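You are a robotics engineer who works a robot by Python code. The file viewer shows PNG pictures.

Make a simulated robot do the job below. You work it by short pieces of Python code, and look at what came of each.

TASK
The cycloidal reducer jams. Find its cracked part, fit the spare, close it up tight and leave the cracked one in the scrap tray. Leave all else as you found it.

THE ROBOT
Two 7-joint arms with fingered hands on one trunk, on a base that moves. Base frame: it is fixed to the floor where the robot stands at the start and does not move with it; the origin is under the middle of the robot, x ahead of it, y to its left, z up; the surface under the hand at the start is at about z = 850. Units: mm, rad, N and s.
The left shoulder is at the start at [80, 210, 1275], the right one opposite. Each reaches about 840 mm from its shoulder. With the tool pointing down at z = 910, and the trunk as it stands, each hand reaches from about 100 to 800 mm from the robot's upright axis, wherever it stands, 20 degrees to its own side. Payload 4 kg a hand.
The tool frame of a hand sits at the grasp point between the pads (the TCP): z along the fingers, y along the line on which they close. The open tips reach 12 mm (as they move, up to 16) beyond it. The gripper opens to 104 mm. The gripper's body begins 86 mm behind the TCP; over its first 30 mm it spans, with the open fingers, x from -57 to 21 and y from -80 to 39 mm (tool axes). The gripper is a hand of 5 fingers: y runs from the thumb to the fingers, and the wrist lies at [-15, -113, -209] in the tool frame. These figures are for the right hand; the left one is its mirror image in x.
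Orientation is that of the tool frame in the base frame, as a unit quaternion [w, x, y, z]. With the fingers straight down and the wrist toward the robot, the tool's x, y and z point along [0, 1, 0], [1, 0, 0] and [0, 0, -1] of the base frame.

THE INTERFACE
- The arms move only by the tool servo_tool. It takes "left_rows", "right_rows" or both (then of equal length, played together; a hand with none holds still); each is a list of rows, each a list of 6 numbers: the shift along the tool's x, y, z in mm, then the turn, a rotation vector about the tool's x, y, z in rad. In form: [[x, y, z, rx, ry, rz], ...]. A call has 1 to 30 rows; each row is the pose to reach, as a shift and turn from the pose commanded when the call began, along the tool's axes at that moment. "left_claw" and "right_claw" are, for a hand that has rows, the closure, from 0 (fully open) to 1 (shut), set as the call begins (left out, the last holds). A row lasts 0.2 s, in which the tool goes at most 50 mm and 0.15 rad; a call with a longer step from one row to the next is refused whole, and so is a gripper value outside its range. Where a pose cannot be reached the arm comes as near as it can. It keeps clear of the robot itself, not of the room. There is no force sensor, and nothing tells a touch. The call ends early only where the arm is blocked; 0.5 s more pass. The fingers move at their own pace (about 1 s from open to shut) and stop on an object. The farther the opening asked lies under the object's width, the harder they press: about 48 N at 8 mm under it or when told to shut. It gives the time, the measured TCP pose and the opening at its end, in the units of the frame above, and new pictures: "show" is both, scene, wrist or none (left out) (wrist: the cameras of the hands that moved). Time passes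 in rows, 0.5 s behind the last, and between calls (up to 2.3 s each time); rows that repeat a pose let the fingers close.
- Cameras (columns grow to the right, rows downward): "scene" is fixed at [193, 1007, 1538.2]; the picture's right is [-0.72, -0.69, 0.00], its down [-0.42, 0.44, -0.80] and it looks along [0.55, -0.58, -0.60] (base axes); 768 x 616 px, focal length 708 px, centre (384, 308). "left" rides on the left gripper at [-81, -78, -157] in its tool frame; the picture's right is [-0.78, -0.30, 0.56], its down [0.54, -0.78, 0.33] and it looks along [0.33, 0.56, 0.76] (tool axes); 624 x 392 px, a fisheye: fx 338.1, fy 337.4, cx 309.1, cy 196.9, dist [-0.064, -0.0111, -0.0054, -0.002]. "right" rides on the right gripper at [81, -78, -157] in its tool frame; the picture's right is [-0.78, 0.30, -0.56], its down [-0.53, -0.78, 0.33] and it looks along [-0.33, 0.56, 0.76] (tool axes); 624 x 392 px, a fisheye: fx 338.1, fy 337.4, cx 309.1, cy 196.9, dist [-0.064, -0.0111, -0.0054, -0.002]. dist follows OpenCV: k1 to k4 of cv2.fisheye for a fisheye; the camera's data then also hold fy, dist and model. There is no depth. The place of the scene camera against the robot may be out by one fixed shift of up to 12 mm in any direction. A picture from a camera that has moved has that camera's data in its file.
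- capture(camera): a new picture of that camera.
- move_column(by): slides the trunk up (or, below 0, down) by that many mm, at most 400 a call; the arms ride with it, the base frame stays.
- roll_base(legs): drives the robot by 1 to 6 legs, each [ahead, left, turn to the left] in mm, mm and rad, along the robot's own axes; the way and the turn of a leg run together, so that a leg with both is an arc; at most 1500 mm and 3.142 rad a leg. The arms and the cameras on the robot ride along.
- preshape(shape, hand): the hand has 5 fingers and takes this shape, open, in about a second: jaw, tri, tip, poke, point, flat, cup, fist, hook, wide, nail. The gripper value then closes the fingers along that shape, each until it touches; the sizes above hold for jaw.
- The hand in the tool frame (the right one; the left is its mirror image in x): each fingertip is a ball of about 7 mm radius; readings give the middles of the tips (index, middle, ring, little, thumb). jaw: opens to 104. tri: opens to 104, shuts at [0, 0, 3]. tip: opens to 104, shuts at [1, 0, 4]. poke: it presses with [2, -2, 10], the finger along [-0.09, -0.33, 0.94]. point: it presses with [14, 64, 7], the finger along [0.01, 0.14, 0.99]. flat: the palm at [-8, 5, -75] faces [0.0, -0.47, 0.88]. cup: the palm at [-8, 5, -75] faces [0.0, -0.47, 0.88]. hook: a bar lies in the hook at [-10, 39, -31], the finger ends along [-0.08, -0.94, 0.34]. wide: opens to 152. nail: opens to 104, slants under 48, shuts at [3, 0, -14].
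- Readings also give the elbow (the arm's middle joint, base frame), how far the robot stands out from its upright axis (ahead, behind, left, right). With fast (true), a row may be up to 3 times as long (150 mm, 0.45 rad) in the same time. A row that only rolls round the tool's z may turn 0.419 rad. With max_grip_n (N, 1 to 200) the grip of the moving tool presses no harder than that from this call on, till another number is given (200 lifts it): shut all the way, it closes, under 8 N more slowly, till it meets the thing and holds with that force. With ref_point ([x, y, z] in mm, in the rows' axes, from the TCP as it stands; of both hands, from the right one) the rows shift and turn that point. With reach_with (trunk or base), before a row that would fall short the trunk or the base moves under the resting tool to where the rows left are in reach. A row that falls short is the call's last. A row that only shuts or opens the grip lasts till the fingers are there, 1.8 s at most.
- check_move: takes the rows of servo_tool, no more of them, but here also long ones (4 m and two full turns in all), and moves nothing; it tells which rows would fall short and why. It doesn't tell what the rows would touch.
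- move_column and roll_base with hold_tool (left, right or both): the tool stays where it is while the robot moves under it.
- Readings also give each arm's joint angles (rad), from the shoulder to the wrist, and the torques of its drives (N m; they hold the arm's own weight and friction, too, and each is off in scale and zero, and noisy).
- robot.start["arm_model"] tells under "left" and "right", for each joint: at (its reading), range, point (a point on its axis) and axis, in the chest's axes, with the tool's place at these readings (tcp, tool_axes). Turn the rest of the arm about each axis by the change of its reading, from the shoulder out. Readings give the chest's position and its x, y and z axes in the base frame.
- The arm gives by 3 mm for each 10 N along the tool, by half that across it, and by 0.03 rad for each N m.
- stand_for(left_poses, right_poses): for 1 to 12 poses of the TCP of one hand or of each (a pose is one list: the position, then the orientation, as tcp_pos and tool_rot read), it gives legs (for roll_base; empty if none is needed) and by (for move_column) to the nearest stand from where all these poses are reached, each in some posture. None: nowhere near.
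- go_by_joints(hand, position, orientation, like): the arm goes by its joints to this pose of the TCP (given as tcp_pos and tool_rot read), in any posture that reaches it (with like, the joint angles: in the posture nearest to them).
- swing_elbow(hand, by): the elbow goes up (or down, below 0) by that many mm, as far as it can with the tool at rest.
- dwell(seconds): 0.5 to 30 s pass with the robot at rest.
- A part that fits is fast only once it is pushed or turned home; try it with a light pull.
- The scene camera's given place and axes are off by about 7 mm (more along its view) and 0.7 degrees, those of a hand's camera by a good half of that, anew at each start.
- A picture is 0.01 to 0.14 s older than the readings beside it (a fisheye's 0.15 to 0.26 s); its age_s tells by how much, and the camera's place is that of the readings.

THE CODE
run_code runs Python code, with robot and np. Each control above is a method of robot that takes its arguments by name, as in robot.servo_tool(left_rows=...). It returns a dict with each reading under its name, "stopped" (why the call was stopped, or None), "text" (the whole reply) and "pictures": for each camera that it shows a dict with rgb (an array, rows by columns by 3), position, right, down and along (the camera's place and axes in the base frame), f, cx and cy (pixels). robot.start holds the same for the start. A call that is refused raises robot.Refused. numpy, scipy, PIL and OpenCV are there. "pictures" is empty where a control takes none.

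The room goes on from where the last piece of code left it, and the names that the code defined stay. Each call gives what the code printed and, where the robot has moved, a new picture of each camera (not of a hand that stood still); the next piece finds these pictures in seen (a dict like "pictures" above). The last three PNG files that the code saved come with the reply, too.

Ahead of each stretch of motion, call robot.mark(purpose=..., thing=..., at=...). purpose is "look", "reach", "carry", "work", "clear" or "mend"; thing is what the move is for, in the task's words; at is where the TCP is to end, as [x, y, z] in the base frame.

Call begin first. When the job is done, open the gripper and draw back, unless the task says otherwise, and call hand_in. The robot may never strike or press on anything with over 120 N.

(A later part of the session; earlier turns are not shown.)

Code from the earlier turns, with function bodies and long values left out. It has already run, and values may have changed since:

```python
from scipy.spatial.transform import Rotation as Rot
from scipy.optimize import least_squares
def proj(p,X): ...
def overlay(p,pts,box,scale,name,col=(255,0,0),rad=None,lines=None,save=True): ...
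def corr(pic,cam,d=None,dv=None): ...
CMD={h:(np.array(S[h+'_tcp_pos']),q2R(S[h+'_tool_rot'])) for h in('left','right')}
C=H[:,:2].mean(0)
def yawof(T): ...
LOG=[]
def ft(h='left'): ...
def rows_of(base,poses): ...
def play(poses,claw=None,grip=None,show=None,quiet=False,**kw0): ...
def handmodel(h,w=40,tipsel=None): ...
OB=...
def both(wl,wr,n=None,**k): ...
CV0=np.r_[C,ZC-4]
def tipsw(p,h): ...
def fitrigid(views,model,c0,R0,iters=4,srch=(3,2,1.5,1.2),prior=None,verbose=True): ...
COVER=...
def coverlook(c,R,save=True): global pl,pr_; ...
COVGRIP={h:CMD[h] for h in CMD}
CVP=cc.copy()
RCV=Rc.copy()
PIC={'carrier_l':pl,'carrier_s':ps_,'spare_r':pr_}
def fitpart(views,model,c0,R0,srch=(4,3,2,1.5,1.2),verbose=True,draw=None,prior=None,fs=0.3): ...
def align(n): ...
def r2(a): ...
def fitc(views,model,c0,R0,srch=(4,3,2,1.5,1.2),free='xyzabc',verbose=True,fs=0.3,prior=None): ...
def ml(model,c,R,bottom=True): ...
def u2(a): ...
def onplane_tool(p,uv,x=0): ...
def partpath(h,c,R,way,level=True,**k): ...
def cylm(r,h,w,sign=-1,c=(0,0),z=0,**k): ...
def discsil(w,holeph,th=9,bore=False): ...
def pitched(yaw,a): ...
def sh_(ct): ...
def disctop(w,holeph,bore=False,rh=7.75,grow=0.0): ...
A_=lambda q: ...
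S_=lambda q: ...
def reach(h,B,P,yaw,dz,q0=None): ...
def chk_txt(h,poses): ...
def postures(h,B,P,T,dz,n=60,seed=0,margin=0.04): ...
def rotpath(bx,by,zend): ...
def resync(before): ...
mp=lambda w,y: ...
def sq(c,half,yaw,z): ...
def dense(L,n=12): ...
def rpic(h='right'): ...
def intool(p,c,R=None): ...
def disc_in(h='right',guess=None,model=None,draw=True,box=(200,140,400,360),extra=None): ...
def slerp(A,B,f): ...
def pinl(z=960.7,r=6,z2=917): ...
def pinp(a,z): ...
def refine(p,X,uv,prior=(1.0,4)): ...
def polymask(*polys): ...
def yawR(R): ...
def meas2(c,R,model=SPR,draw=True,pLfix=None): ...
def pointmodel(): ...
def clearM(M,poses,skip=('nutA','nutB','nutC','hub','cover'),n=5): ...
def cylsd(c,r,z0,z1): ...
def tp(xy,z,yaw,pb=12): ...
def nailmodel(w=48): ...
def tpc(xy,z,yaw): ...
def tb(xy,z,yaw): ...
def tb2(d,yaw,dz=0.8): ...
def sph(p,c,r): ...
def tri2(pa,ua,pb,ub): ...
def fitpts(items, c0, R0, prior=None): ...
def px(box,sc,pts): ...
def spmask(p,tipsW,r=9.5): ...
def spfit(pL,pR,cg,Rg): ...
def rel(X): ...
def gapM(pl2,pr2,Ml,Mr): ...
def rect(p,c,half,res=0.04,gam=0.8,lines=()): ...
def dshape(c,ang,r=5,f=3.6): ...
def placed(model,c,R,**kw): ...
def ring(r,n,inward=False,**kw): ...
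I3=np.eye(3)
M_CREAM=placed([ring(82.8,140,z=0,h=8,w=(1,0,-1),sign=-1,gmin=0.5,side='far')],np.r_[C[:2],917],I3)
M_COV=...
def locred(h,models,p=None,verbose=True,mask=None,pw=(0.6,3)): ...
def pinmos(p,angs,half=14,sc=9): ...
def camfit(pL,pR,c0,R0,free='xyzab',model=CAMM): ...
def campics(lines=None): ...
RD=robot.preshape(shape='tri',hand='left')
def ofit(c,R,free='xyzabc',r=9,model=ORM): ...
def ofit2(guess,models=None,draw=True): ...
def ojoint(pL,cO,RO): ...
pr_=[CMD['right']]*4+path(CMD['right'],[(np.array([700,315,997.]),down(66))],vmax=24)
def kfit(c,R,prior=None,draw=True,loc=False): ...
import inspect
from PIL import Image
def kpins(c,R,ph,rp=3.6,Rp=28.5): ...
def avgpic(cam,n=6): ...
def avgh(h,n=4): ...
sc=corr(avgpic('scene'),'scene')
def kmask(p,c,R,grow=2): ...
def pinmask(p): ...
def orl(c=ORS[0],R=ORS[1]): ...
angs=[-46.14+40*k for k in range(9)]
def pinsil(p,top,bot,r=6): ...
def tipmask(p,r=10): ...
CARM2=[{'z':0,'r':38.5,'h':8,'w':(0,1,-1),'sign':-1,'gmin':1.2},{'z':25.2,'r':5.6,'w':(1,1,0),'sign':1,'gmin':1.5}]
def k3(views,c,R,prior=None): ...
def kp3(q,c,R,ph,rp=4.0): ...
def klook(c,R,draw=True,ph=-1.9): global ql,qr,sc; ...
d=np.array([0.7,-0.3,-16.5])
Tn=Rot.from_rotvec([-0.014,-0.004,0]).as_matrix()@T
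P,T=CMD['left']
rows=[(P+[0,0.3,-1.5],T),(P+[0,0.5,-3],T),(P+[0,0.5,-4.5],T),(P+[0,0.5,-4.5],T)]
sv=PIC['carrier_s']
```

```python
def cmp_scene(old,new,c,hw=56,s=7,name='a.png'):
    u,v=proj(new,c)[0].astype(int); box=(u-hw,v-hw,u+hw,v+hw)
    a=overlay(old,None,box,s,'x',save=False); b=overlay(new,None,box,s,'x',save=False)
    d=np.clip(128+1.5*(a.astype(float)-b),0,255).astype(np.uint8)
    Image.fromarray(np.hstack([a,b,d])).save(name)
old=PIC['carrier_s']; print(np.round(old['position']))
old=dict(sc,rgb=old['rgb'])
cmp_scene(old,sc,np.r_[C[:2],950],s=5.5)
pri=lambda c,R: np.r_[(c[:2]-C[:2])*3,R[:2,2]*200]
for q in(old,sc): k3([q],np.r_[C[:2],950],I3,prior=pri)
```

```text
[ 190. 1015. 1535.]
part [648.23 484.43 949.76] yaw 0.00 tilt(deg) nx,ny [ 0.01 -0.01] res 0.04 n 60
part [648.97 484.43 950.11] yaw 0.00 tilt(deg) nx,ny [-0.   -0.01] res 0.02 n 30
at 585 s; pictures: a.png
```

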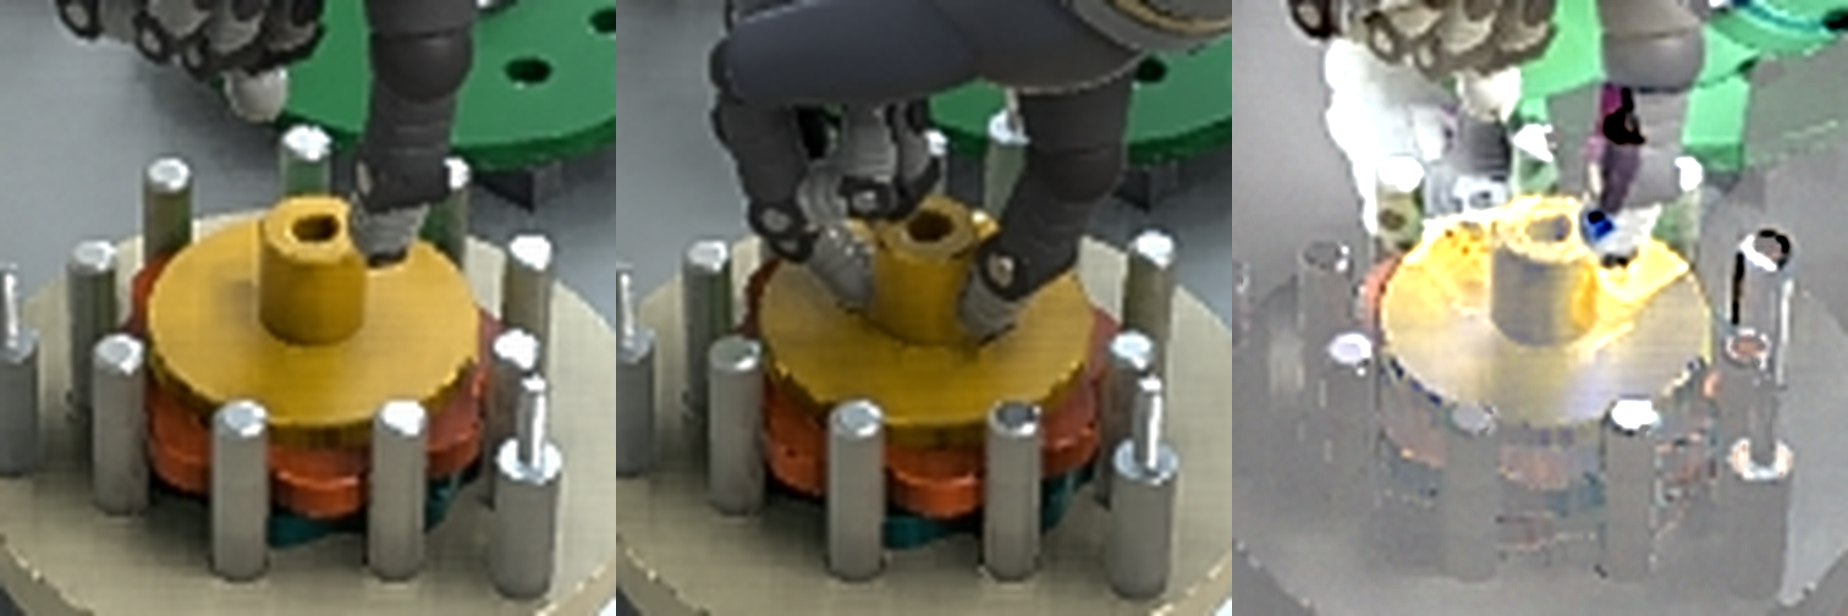

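```python
print(COVER if len(str(COVER))<3000 else str(COVER)[:3000])
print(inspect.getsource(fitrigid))
for i in range(76,104):
    h,(P,T),r=LOG[i]
    print(i,h,'t',r['t'],P.round(1),round(yawof(T),1),T[:,2].round(3),'meas',np.round(r[h+'_tcp_pos'],1),'w',r[h+'_width'],'tips',np.array(r[h+'_fingertips'])[[0,1,4]].tolist(),'q',r[h+'_joint angles'])
print(COVGRIP, CVP, RCV, CV0)
print(RD['right_joint angles'],RD['left_joint angles'], RD['chest_pos'] if 'chest_pos' in RD else [k for k in RD if 'chest' in k])
```

```text
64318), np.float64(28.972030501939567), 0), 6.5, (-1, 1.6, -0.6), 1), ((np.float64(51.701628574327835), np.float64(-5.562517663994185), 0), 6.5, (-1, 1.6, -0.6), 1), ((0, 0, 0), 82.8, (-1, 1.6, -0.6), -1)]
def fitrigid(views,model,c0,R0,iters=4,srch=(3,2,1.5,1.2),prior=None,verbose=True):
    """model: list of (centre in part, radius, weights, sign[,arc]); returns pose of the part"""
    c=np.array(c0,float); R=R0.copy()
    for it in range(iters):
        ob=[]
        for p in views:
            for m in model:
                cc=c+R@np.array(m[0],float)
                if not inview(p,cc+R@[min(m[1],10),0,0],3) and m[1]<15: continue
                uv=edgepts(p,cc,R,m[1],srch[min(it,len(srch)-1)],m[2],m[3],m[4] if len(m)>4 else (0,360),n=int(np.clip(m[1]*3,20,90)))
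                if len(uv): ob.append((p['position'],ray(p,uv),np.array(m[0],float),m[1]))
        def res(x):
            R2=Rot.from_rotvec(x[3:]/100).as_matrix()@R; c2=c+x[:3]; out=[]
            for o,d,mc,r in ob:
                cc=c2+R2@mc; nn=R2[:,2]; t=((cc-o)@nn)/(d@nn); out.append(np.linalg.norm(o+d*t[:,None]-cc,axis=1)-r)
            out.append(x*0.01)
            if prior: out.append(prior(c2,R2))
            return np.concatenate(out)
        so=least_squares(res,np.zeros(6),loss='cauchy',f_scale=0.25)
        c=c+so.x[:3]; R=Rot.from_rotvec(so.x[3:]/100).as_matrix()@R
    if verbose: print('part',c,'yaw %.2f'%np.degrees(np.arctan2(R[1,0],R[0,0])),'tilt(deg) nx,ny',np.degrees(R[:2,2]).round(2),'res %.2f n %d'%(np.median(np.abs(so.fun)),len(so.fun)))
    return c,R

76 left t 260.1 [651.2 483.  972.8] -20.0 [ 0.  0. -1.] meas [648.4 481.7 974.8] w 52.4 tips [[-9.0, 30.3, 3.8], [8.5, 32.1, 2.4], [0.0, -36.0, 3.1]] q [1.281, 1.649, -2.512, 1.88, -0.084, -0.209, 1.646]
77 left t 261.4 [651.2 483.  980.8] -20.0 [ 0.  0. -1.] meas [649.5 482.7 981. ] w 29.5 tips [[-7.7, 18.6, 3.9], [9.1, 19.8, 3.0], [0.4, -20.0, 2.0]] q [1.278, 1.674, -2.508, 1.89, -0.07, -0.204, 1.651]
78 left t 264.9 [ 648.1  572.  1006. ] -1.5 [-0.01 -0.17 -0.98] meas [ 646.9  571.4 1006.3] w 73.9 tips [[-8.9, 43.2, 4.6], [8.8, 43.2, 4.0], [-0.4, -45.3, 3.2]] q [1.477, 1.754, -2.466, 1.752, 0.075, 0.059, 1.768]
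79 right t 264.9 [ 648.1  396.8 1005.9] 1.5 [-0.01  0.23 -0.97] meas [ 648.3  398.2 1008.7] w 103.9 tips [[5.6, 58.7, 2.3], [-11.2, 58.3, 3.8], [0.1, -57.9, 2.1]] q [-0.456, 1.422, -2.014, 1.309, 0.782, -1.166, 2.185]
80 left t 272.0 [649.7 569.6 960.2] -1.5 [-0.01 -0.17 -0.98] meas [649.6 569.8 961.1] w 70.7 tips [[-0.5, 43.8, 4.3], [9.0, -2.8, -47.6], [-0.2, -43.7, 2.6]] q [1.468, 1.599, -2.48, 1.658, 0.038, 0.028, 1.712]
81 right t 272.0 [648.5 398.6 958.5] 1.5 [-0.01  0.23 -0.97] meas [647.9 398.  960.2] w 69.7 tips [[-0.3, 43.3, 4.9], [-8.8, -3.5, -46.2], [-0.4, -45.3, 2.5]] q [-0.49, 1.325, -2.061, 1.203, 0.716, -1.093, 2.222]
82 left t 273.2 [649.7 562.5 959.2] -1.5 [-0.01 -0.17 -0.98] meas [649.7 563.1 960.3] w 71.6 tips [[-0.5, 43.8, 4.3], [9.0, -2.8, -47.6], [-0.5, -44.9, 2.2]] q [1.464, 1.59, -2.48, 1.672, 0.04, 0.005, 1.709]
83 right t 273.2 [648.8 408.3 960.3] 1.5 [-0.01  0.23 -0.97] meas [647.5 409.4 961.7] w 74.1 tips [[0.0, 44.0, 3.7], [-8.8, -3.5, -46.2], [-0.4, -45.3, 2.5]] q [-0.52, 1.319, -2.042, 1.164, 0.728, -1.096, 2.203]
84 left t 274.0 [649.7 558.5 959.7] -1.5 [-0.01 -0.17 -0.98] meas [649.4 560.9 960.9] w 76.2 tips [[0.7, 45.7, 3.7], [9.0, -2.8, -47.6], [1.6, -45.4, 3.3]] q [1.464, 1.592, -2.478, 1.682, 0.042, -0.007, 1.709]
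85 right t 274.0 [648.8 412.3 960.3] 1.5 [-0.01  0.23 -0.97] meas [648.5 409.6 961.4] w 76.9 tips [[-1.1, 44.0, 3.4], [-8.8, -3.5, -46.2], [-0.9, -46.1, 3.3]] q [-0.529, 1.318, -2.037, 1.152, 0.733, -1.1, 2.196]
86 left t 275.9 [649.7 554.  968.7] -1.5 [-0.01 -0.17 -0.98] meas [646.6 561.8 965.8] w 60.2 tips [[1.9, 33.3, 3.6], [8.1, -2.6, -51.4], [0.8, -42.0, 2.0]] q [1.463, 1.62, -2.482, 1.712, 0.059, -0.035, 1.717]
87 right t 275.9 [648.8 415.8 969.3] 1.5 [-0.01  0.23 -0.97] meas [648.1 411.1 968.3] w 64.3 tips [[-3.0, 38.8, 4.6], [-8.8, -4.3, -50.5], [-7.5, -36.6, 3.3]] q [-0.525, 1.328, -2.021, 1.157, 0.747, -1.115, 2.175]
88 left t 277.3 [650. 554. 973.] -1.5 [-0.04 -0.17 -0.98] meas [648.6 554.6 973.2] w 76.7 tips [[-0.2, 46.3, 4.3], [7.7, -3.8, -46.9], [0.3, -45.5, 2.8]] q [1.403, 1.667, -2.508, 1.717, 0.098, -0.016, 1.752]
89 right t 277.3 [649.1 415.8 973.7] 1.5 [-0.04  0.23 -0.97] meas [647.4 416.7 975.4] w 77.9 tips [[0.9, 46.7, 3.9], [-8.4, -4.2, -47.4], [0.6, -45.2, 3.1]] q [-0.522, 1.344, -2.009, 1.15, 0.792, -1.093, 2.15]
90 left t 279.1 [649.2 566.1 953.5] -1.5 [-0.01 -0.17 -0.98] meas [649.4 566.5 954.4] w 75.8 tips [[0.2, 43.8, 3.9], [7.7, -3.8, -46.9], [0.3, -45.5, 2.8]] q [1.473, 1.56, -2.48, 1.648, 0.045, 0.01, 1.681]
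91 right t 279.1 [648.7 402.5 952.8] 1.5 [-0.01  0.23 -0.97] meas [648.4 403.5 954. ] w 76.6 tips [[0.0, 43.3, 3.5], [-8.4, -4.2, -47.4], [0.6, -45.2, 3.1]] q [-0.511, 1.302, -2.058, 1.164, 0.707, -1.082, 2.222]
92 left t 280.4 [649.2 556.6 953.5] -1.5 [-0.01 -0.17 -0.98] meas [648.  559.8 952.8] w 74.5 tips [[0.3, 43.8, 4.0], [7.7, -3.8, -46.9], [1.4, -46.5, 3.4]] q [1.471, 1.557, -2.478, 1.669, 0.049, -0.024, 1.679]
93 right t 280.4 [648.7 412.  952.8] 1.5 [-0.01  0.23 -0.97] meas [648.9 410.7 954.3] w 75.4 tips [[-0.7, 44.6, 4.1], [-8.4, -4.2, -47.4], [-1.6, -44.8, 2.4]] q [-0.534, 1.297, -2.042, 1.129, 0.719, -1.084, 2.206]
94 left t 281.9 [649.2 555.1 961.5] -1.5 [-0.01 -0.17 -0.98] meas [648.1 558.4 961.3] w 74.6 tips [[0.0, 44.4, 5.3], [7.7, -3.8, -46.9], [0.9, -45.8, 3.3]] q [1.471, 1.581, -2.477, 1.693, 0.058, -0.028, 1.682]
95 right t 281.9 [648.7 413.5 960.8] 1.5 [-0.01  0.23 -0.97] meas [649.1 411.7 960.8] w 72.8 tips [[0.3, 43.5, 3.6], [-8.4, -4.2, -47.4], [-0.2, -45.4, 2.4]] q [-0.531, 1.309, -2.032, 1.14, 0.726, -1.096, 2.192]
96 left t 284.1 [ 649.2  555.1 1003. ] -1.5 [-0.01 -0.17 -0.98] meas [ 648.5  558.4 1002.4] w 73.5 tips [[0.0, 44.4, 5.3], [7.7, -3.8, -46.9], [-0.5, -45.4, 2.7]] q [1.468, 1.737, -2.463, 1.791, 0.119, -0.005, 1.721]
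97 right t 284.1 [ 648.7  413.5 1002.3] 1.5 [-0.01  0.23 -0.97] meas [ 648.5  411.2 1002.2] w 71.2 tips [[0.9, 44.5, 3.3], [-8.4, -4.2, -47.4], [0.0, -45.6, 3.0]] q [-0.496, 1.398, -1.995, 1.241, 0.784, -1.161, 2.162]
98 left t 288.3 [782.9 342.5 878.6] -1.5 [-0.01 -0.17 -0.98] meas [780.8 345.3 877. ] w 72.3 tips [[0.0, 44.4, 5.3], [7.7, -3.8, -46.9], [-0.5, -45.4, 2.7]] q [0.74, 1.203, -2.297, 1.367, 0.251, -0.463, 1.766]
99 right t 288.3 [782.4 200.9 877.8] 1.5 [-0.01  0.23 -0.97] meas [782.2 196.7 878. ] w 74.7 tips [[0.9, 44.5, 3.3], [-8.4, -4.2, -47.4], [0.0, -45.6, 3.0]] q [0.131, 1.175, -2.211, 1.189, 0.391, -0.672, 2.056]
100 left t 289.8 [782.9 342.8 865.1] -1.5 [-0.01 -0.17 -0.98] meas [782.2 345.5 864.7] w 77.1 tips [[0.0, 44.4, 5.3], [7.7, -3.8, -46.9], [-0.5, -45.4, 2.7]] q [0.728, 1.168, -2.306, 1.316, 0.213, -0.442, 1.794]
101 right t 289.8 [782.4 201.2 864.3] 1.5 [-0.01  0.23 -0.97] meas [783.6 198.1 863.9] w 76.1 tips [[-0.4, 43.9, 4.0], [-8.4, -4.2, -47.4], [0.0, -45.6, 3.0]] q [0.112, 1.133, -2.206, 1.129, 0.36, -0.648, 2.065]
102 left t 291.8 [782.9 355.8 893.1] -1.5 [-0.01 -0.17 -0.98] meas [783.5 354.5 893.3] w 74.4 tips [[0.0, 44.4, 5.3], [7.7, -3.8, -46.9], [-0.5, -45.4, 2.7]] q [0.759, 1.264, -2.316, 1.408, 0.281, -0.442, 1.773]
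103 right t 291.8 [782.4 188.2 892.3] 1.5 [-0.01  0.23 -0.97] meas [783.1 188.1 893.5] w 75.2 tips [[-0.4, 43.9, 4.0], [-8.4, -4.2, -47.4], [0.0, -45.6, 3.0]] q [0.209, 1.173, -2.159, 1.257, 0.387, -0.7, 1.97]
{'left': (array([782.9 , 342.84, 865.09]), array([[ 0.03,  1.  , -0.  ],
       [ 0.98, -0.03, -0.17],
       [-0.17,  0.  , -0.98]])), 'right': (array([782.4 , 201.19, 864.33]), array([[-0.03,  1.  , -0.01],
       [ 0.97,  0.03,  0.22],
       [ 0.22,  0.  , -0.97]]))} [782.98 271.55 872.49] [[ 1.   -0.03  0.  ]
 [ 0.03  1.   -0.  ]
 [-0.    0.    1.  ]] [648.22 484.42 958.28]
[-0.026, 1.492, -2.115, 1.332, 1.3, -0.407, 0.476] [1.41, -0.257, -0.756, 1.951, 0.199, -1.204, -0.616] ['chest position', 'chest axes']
at 585 s; pictures: none, as the robot has not moved
```

```python
last=None
for i,(h,(P,T),r) in enumerate(LOG):
    if h=='left' and (i<76 or i>120):
        q=np.array(r['left_joint angles'])
        if last is None or np.abs(q-last).max()>0.35: print(i,r['t'],P.round(0),round(yawof(T)),T[:,2].round(2),q,np.round(r['left_elbow']),np.round(r['chest position']))
        last=q
print(robot.start['arm_model']['left'])
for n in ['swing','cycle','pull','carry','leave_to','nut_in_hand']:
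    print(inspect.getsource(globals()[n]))
```

```text
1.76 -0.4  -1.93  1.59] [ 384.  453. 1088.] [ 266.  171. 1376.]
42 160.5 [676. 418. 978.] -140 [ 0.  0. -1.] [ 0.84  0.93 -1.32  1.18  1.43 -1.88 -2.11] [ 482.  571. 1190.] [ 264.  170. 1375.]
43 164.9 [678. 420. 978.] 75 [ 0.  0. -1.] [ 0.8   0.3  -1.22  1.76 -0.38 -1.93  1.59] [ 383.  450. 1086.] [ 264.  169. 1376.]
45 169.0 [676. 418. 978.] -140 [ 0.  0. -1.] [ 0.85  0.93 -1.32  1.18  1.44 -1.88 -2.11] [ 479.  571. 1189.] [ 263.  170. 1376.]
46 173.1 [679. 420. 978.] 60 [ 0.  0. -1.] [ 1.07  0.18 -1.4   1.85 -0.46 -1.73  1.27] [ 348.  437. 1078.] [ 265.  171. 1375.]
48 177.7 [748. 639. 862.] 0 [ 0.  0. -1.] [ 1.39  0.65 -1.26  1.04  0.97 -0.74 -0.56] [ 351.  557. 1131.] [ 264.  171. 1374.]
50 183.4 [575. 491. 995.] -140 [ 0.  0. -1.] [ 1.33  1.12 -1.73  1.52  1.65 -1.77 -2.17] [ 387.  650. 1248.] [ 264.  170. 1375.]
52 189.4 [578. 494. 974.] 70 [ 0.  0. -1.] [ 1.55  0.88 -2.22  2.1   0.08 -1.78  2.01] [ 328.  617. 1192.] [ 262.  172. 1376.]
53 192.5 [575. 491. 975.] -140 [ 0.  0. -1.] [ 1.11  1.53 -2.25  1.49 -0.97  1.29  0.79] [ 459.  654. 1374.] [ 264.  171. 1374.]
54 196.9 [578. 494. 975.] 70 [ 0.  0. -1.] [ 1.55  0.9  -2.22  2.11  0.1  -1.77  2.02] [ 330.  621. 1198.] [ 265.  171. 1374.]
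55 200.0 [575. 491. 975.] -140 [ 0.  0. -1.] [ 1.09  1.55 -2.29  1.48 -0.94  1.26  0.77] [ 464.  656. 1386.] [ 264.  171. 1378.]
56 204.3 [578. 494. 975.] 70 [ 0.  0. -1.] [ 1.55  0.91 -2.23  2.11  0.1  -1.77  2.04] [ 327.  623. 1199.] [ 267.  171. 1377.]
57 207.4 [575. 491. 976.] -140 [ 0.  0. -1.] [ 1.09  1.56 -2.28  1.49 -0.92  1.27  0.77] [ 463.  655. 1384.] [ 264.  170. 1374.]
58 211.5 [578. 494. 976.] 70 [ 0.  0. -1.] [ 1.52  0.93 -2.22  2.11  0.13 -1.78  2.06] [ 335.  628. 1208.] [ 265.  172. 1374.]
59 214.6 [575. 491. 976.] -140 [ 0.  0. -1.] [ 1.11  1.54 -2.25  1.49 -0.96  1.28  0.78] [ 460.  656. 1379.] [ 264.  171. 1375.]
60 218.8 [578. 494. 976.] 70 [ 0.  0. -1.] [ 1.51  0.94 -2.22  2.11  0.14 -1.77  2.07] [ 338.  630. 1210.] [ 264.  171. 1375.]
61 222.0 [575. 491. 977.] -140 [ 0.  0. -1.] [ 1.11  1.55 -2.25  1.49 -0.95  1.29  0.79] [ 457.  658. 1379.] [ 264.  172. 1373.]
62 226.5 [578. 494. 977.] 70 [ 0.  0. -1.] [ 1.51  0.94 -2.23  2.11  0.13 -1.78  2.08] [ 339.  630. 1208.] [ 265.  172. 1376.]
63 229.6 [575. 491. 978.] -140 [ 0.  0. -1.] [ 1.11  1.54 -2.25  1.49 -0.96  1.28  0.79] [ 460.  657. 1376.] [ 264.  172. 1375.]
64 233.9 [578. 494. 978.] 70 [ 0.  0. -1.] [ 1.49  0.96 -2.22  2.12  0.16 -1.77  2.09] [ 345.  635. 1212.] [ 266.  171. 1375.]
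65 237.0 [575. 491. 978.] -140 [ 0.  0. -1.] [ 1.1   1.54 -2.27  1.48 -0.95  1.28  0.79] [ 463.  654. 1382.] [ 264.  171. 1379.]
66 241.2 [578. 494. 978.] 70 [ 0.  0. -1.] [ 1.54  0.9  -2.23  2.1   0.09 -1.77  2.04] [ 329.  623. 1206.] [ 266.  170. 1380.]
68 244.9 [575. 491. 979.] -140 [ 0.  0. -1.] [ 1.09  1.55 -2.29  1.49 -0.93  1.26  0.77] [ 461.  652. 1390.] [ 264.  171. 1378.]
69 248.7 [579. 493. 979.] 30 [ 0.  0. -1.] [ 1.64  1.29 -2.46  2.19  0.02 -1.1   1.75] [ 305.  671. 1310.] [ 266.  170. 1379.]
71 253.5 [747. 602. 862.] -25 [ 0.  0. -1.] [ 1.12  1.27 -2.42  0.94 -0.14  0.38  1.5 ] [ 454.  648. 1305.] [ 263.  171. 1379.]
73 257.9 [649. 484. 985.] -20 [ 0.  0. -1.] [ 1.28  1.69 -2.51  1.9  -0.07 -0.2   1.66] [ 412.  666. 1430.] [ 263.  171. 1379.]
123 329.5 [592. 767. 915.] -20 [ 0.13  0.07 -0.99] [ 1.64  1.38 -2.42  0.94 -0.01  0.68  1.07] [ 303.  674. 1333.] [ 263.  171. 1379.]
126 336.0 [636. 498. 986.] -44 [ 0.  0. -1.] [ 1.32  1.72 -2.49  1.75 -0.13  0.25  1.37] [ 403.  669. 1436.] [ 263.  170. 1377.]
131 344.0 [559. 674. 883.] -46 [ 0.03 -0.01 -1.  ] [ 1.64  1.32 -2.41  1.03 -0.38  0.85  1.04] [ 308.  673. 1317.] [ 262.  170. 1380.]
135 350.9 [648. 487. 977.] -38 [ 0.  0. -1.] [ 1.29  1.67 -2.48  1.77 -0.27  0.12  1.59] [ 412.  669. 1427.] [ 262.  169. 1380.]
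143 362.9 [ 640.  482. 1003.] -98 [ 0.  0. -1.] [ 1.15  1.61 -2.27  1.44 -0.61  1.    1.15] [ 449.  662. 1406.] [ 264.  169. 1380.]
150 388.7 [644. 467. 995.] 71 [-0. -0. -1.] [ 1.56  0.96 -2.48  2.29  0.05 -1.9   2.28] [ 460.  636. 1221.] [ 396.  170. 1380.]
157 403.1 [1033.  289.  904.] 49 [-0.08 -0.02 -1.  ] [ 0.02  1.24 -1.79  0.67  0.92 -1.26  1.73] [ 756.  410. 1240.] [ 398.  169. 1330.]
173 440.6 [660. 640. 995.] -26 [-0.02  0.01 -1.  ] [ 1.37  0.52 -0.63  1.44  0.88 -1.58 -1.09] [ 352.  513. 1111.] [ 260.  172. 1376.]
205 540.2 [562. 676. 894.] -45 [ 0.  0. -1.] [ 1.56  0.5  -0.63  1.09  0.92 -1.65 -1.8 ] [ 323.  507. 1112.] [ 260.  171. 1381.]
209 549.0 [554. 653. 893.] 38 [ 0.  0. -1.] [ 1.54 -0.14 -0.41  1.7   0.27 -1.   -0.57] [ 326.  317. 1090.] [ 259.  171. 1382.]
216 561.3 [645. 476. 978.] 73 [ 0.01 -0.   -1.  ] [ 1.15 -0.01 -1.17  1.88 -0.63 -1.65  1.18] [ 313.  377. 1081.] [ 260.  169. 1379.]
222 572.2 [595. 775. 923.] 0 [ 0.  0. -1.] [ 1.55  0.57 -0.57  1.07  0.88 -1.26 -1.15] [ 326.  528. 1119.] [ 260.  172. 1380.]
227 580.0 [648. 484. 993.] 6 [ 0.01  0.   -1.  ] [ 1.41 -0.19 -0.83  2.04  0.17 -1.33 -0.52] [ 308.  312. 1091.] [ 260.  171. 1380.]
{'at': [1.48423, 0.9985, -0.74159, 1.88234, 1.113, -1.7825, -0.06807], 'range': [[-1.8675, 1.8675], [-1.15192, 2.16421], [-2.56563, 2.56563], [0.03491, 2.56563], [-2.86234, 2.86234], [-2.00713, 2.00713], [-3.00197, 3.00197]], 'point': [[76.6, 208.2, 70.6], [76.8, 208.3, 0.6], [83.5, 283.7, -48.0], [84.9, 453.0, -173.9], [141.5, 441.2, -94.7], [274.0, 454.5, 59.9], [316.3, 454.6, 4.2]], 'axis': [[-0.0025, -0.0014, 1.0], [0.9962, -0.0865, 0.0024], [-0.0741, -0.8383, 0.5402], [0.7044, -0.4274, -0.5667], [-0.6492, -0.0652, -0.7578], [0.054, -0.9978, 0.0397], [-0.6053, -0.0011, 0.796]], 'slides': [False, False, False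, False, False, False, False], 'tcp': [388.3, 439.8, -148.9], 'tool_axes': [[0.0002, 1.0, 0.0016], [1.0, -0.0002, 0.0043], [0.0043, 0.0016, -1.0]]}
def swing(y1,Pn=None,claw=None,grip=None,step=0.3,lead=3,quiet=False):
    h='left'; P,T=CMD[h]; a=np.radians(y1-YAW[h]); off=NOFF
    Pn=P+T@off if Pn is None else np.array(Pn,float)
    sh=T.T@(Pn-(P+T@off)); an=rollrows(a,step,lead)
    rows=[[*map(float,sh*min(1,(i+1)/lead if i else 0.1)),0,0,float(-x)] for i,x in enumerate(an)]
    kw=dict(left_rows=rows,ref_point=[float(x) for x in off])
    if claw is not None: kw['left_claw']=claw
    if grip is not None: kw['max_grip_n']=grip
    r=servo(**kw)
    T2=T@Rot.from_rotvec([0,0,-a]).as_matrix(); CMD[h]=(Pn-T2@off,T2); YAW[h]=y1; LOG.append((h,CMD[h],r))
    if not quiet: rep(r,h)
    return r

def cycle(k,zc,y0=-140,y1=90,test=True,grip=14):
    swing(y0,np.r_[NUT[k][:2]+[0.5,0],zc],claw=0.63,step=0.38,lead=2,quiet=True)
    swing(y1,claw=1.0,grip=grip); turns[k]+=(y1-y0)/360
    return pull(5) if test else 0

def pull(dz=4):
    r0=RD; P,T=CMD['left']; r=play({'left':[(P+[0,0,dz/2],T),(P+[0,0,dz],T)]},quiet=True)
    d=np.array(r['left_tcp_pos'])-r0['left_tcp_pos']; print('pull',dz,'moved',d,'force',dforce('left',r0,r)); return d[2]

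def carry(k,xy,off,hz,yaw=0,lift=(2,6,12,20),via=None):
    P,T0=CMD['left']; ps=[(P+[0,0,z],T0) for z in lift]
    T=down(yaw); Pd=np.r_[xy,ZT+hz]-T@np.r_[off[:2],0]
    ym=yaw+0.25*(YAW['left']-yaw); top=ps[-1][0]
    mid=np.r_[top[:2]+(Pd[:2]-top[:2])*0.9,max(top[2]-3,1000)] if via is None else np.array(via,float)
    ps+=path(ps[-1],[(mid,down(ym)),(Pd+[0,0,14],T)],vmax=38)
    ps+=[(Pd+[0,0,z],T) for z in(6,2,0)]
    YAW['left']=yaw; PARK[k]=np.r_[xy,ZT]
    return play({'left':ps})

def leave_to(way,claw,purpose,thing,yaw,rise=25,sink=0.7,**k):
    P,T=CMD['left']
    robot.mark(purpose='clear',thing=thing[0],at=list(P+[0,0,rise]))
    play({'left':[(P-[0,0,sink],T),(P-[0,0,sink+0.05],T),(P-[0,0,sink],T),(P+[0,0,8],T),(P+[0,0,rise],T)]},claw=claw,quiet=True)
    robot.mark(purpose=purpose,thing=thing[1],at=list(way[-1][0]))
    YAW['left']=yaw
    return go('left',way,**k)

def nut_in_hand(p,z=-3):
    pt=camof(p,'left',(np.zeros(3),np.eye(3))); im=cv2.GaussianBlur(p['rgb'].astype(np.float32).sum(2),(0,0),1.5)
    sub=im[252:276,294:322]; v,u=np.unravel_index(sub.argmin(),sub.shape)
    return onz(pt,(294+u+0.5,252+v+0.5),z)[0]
at 585 s; pictures: none, as the robot has not moved
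```

```python
P,T=CMD['left']
robot.mark(purpose='clear',thing='yellow carrier',at=list(P+[8,-6,45]))
P=P+[1.2,0.8,1.5]
rows=[(P,T),(P+[0,0,0.3],T),(P+[0,0,0.6],T),(P+[0,0,4],T),(P+[0,0,14],T),(P+[1,0,28],T),(P+[5,-4,40],T),(P+[8,-6,45],T)]
r=play({'left':rows},claw=0.62,grip=12)
ft('left')
pl=avgh('left',3); pr=avgh('right',3); sc=corr(avgpic('scene',4),'scene')
cmp_scene(old,sc,np.r_[C[:2],950],s=5.5)
for q in(old,sc): fitpart([q],CARM2,np.r_[C[:2],950],I3,srch=(2.5,1.5,1.2),prior=pri)
c0=np.r_[C[:2],950]
ql=locred('left',[M_CREAM,M_COV],pl,mask=kmask(pl,c0,I3)); qr=locred('right',[M_CREAM,M_COV],pr,mask=kmask(pr,c0,I3))
Image.fromarray(np.vstack([pinmos(q,angs,half=14,sc=7) for q in(ql,qr,sc)])).save('b.png')
```

```text
t586.8 left tcp[ 657.1  478.9 1007.1] yaw7.2 err[-0.43 -2.18  3.42] rot(mrad)[7. 4. 4.] w38.9 elbow[ 312.  326. 1087.] stopped:None
[[-9.2, 25.5, 3.3], [9.5, 26.8, 3.7], [25.3, -7.6, -55.3], [37.4, -8.4, -61.8], [0.0, -27.7, 3.3]] q [1.375, -0.14, -0.843, 2.046, 0.176, -1.349, -0.433] tau [0.0, 2.03, -0.16, 6.25, 0.59, 0.81, -0.02]
part [648.21 484.42 949.85] yaw 0.00 tilt(deg) nx,ny [ 0.01 -0.02] res 0.05 n 79
part [648.24 485.41 950.29] yaw -0.00 tilt(deg) nx,ny [ 0.   -0.04] res 0.06 n 72
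left shift at axis [-0.83 -0.19  0.25] rot [3.3 1.3 3. ] n [130] tcp [ 656.38  478.48 1007.32]
right shift at axis [ 0.55 -0.79  1.8 ] rot [6.4 1.7 1.2] n [102] tcp [ 703.86  317.34 1000.65]
at 587 s; pictures: scene, left, a.png, b.png
```

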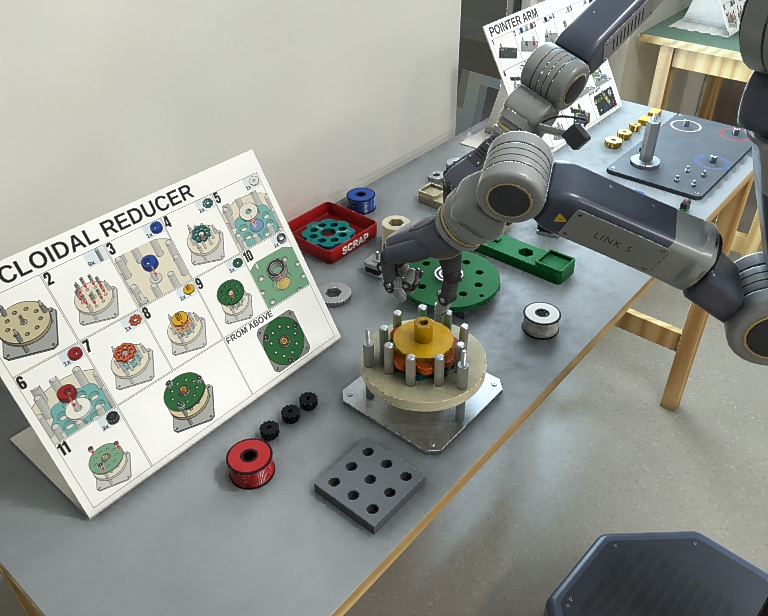

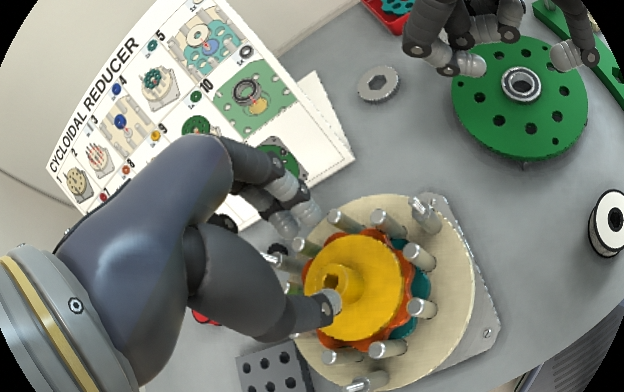

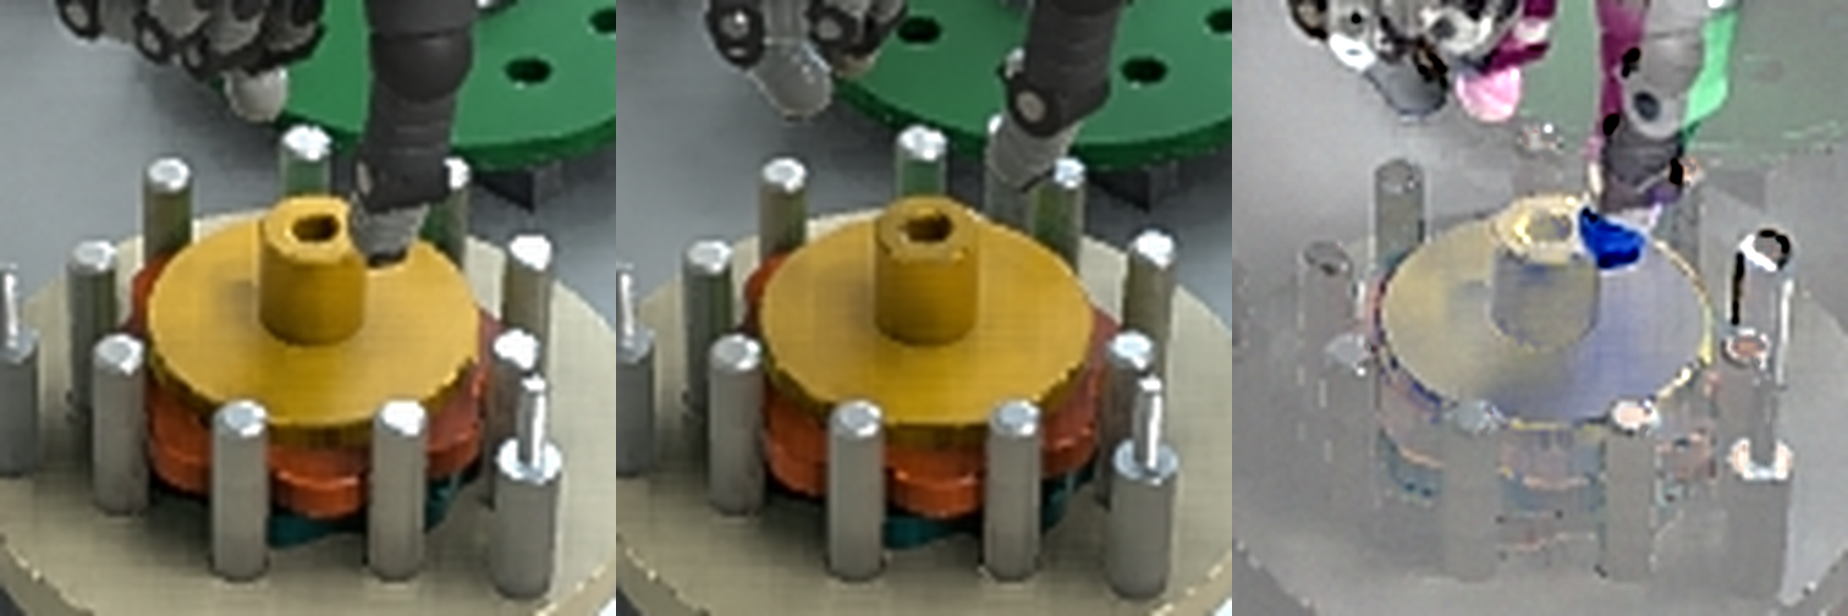

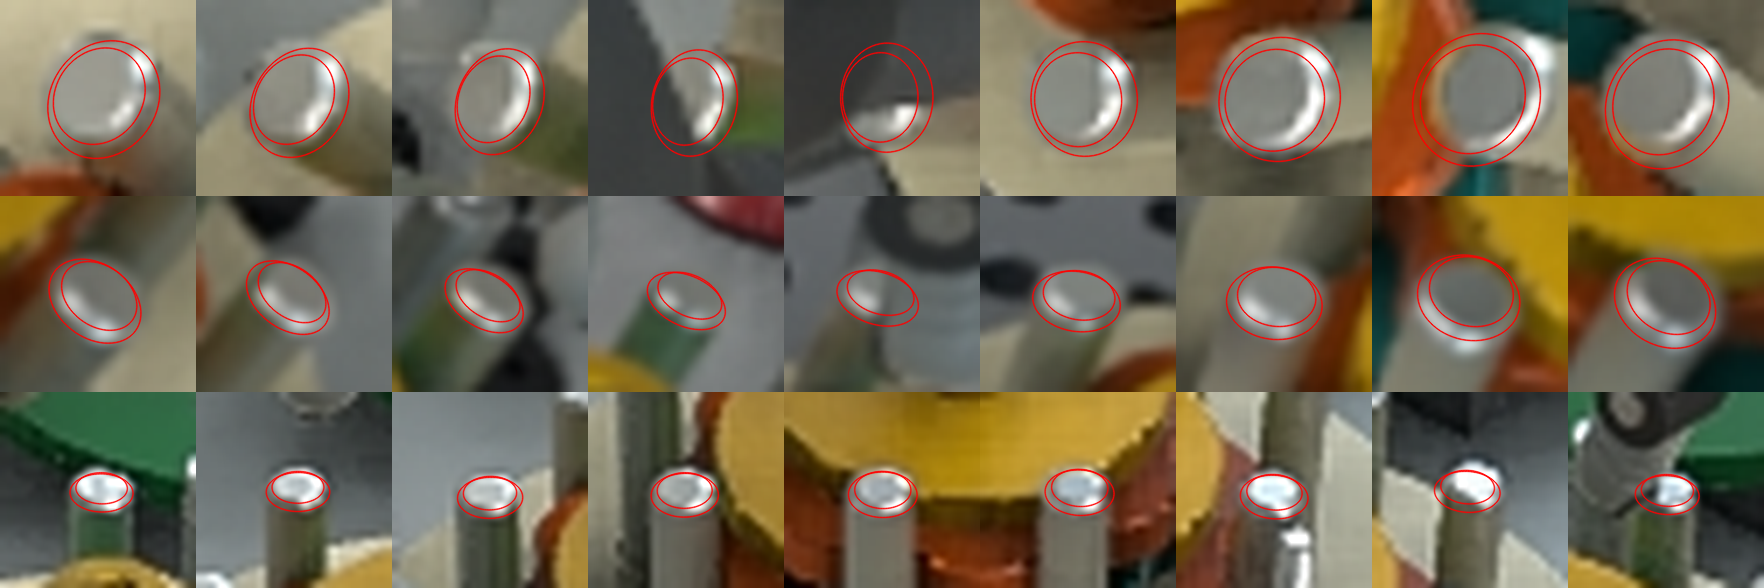

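```python
X0=pinp(-126.14,960.7)
obs=[(ql,(1.7,-0.3)),(qr,(0.0,0.75)),(sc,(1.05,-0.6))]
so=least_squares(lambda d:np.concatenate([proj(q,X0+d)[0]-proj(q,X0)[0]-np.array(o) for q,o in obs]),np.zeros(3)); print('pin offset',so.x.round(2),so.fun.round(2))
TL,TR=COVGRIP['left'][1],COVGRIP['right'][1]
PLa=np.array([782.9,356.5,897]); PRa=np.array([782.4,187.5,896])
Pl,Tl=CMD['left']; Pr,Tr=CMD['right']
wl=[(np.array([700,435,1008]),slerp(Tl,TL,0.4)),(np.array([770,375,975]),TL),(PLa+[0,2,30],TL),(PLa,TL)]
wr=[(np.array([740,250,1000]),slerp(Tr,TR,0.5)),(np.array([776,195,960]),TR),(PRa+[0,0,30],TR),(PRa,TR)]
pp=both(wl,wr); print(len(pp['left']),len(pp['right']))
print(robot.check_move(left_rows=rows_of(CMD['left'],pp['left']),right_rows=rows_of(CMD['right'],pp['right']))['text'])
ext={h:pp[h]+[COVGRIP[h]] for h in pp}
for h in ext: ext[h]=ext[h]+[(COVGRIP[h][0]+[0,0,60],COVGRIP[h][1]),(COVGRIP[h][0]+[-60,100,140],COVGRIP[h][1]),(COVGRIP[h][0]+[-134.8,212.9,140],COVGRIP[h][1]),(COVGRIP[h][0]+[-134.8,212.9,88],COVGRIP[h][1])]
print(robot.check_move(left_rows=rows_of(CMD['left'],ext['left']),right_rows=rows_of(CMD['right'],ext['right']))['text'])
print(OB)
```

```text
pin offset [-0.2  -1.26  0.58] [-0.03 -0.14 -0.35 -0.04 -0.28 -0.13]
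11 11
every row is in reach
left fingertips at the last pose, as now bent (base frame): [[808.0, 345.0, 898.0], [809.0, 362.0, 894.0], [776.0, 389.0, 949.0], [775.0, 402.0, 954.0], [754.0, 355.0, 897.0]]
right fingertips at the last pose, as now bent (base frame): [[815.0, 189.0, 912.0], [782.0, 170.0, 943.0], [780.0, 153.0, 946.0], [779.0, 141.0, 950.0], [757.0, 187.0, 912.0]]
every row is in reach
left fingertips at the last pose, as now bent (base frame): [[673.0, 544.0, 955.0], [674.0, 562.0, 951.0], [641.0, 588.0, 1006.0], [640.0, 601.0, 1011.0], [619.0, 554.0, 953.0]]
right fingertips at the last pose, as now bent (base frame): [[680.0, 415.0, 970.0], [648.0, 397.0, 1001.0], [645.0, 379.0, 1004.0], [645.0, 367.0, 1007.0], [622.0, 414.0, 970.0]]
{'table': <function <lambda> at 0x7f821b488860>, 'plate': <function <lambda> at 0x7f821b488360>, 'cream': <function <lambda> at 0x7f821b4885e0>, 'bar1': <function <lambda> at 0x7f821b48be20>, 'bar2': <function <lambda> at 0x7f821b488900>, 'wspool': <function <lambda> at 0x7f821b48bd80>, 'rspool': <function <lambda> at 0x7f821b488540>, 'block': <function <lambda> at 0x7f821b488400>, 'green': <function <lambda> at 0x7f821b4887c0>, 'gtray': <function <lambda> at 0x7f821b488c20>, 'gpost': <function <lambda> at 0x7f821b488680>, 'hexsp': <function <lambda> at 0x7f821b488b80>, 'smot': <function <lambda> at 0x7f821b488d60>, 'gear': <function <lambda> at 0x7f821b488fe0>, 'sheet': <function sd_sheet at 0x7f821b488cc0>, 'postA': <function <lambda>.<locals>.<lambda> at 0x7f821b488f40>, 'nutA': <function <lambda>.<locals>.<lambda> at 0x7f821b4899e0>, 'postB': <function <lambda>.<locals>.<lambda> at 0x7f821b489b20>, 'nutB': <function <lambda>.<locals>.<lambda> at 0x7f821b489580>, 'postC': <function <lambda>.<locals>.<lambda> at 0x7f821b489620>,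 'nutC': <function <lambda>.<locals>.<lambda> at 0x7f821b489d00>, 'pins': <function <lambda> at 0x7f821b348720>, 'cover': <function <lambda> at 0x7f821b4c6980>, 'motor': <function <lambda> at 0x7f821b4c6a20>, 'opin': <function <lambda> at 0x7f821b4c6ac0>, 'hub': <function <lambda> at 0x7f821b4c6b60>, 'pcover': <function cylsd.<locals>.f at 0x7f821b48bba0>, 'pbear': <function cylsd.<locals>.f at 0x7f821b489ee0>}
at 587 s; pictures: scene
```

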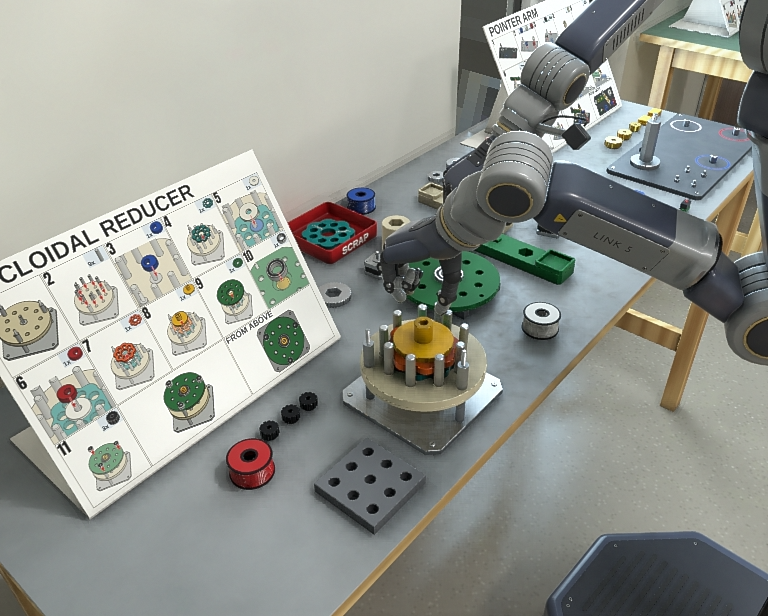

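```python
SK2=('nutA','nutB','nutC','cover','opin')
Ml,Mr=handmodel('left',74),handmodel('right',74)
print(gapM(pp['left'],pp['right'],Ml,Mr)); print(clearM(Ml,pp['left'],SK2)); print(clearM(Mr,pp['right'],SK2))
robot.mark(purpose='reach',thing='green cover',at=list(COVGRIP['left'][0]))
for h in('right','left'):
    r=robot.preshape(shape='tip',hand=h); RD=r
    print(h,r['stopped'],r[h+'_width'],r[h+'_tcp_pos'])
r=play({h:pp[h]+[pp[h][-1]] for h in pp},claw=0.29,grip=5)
ft('left'); ft('right')
r0=dict(RD)
cC,RC=coverlook(np.array(CVP),RCV)
```

```text
[66, 59, 53, 48, 44, 39, 35, 32, 32, 32, 30]
[('postA', (11.4, [0.0, -45.0, 3.0])), ('pcover', (16.2, [0.0, -45.0, 3.0])), ('hub', (22.8, [0.0, -45.0, 3.0])), ('pins', (31.0, [0.0, -45.0, 3.0])), ('table', (34.0, [0.0, -45.0, 3.0]))]
[('pcover', (15.1, [-0.0, -45.0, 3.0])), ('green', (30.9, [-0.0, -45.0, 3.0])), ('table', (33.1, [-0.0, -45.0, 3.0])), ('bar2', (35.2, [-0.0, -45.0, 3.0])), ('gtray', (39.3, [-0.0, -50.0, -8.0]))]
right None 99.0 [703.0, 318.5, 1000.0]
left None 90.5 [657.9, 479.8, 1006.1]
t592.2 left tcp[781.5 355.8 898.4] yaw-1.5 err[-1.4 -0.7  1.4] rot(mrad)[ 5.  0. -1.] w75.9 elbow[ 369.  454. 1095.] stopped:None
t592.2 right tcp[787.5 188.6 898.2] yaw1.2 err[5.1 1.1 2.2] rot(mrad)[ 4.  2. -4.] w77.9 elbow[ 583. -133. 1230.] stopped:None
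[[-0.6, 43.1, 3.4], [8.8, -4.7, -47.7], [25.3, -7.6, -55.3], [36.2, -8.2, -60.8], [0.1, -44.0, 3.0]] q [0.92, 0.298, -1.084, 1.408, 0.354, -0.892, 0.129] tau [-0.14, 9.26, 1.17, 6.89, 0.2, 0.81, 0.02]
[[-0.5, 43.9, 3.5], [-8.7, -4.8, -46.9], [-25.0, -6.8, -55.0], [-36.0, -7.9, -61.8], [0.9, -45.2, 2.8]] q [0.295, 1.025, -1.932, 1.232, 0.365, -0.754, 1.686] tau [0.42, 11.42, 3.2, 2.25, -0.48, 0.2, -0.05]
part [782.27 271.86 872.09] yaw 1.82 tilt(deg) nx,ny [-0.11 -0.44] res 0.10 n 546
left tips z [20.8 21.5] r [92.  96.4] ang [ 61. 116.] F [0. 0. 0.]
right tips z [23.  24.5] r [95.2 91.7] ang [ -61. -118.] F [0. 0. 0.]
at 592 s; pictures: scene, right, left
```

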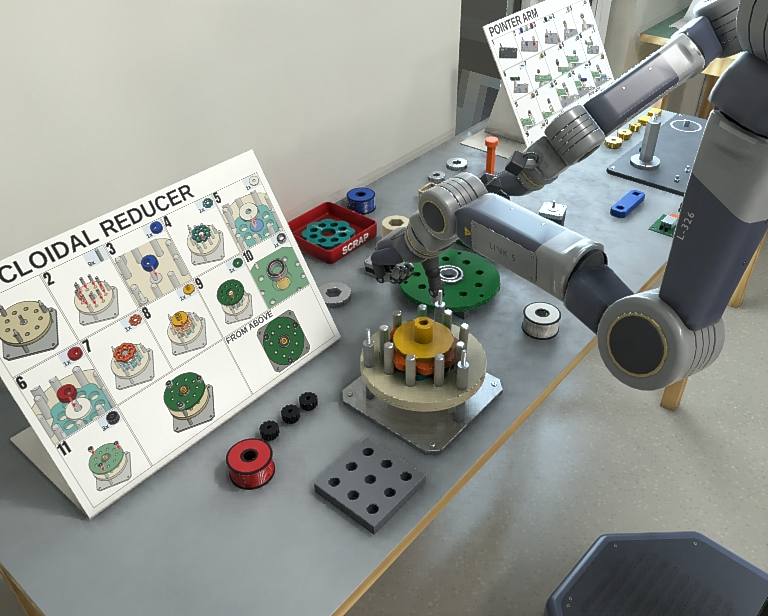

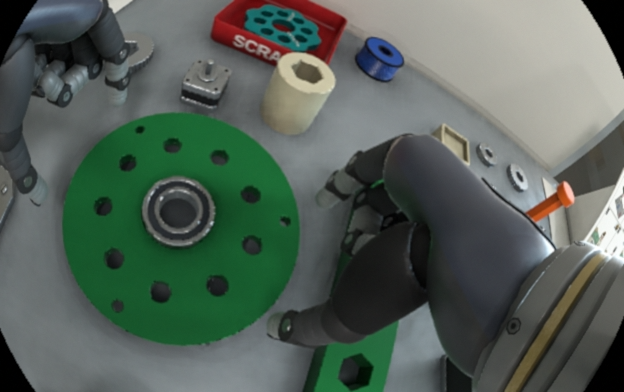

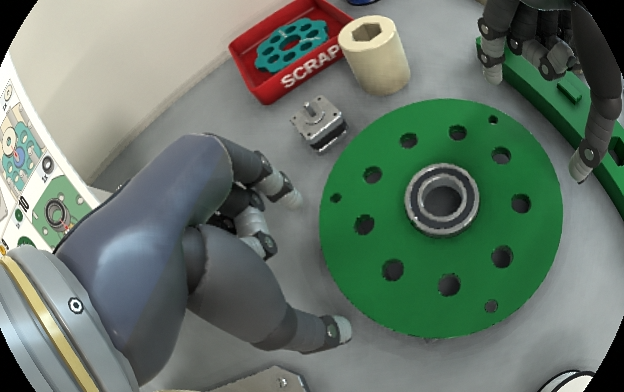

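```python
PL=np.array([783.6,354.2,864.6]); PR=np.array([779.5,189.0,863.6])
def ramp(h,Pe,fs,Te=None):
    P,T=CMD[h]; return [(P+(np.array(Pe,float)-P)*f,T if Te is None else slerp(T,Te,f)) for f in fs]
fs=(0.2,0.55,0.82,0.95,1,1)
print(clearM(Ml,ramp('left',PL,fs),SK2),clearM(Mr,ramp('right',PR,fs),SK2))
r=play({'left':ramp('left',PL,fs),'right':ramp('right',PR,fs)})
r0=dict(RD)
cC,RC=coverlook(cC,RC)
for h,p in(('left',pl),('right',pr_)): print(h,(tipsw(p,h)-cC).round(1))
```

```text
[('table', (1.6, [0.0, -45.0, 3.0])), ('pcover', (1.7, [-1.0, 44.0, 4.0])), ('postA', (15.4, [15.0, -72.0, -153.0])), ('bar1', (18.5, [-1.0, 44.0, 4.0])), ('smot', (29.8, [-4.0, 66.0, -42.0]))] [('pcover', (-0.2, [1.0, 44.0, 4.0])), ('table', (0.7, [-0.0, -45.0, 3.0])), ('green', (11.1, [-42.0, 8.0, -40.0])), ('bar2', (21.4, [-0.0, -45.0, 3.0])), ('gtray', (25.6, [-0.0, -58.0, -35.0]))]
t593.5 left tcp[783.7 353.1 866.5] yaw-1.6 err[ 0.1 -1.1  1.9] rot(mrad)[ 6.  2. -1.] w75.9 elbow[ 374.  451. 1089.] stopped:None
t593.5 right tcp[782.5 190.9 866.5] yaw1.2 err[3.  1.9 2.9] rot(mrad)[ 4.  2. -4.] w77.9 elbow[ 575. -121. 1213.] stopped:None
no features
part [782.49 272.11 872.59] yaw 1.72 tilt(deg) nx,ny [-0.15 -0.14] res 0.21 n 541
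left tips z [-9.7 -9.1] r [90.2 92.3] ang [ 59. 116.] F [0. 0. 0.]
right tips z [-9.6 -9. ] r [91.3 91.9] ang [ -62. -120.] F [0. 0. 0.]
left [[ 44.3  78.7  -9.4]
 [-42.8  81.8  -9. ]]
right [[ 45.2 -79.3  -9.7]
 [-43.9 -80.7  -9.3]]
at 594 s; pictures: scene, right, left
```

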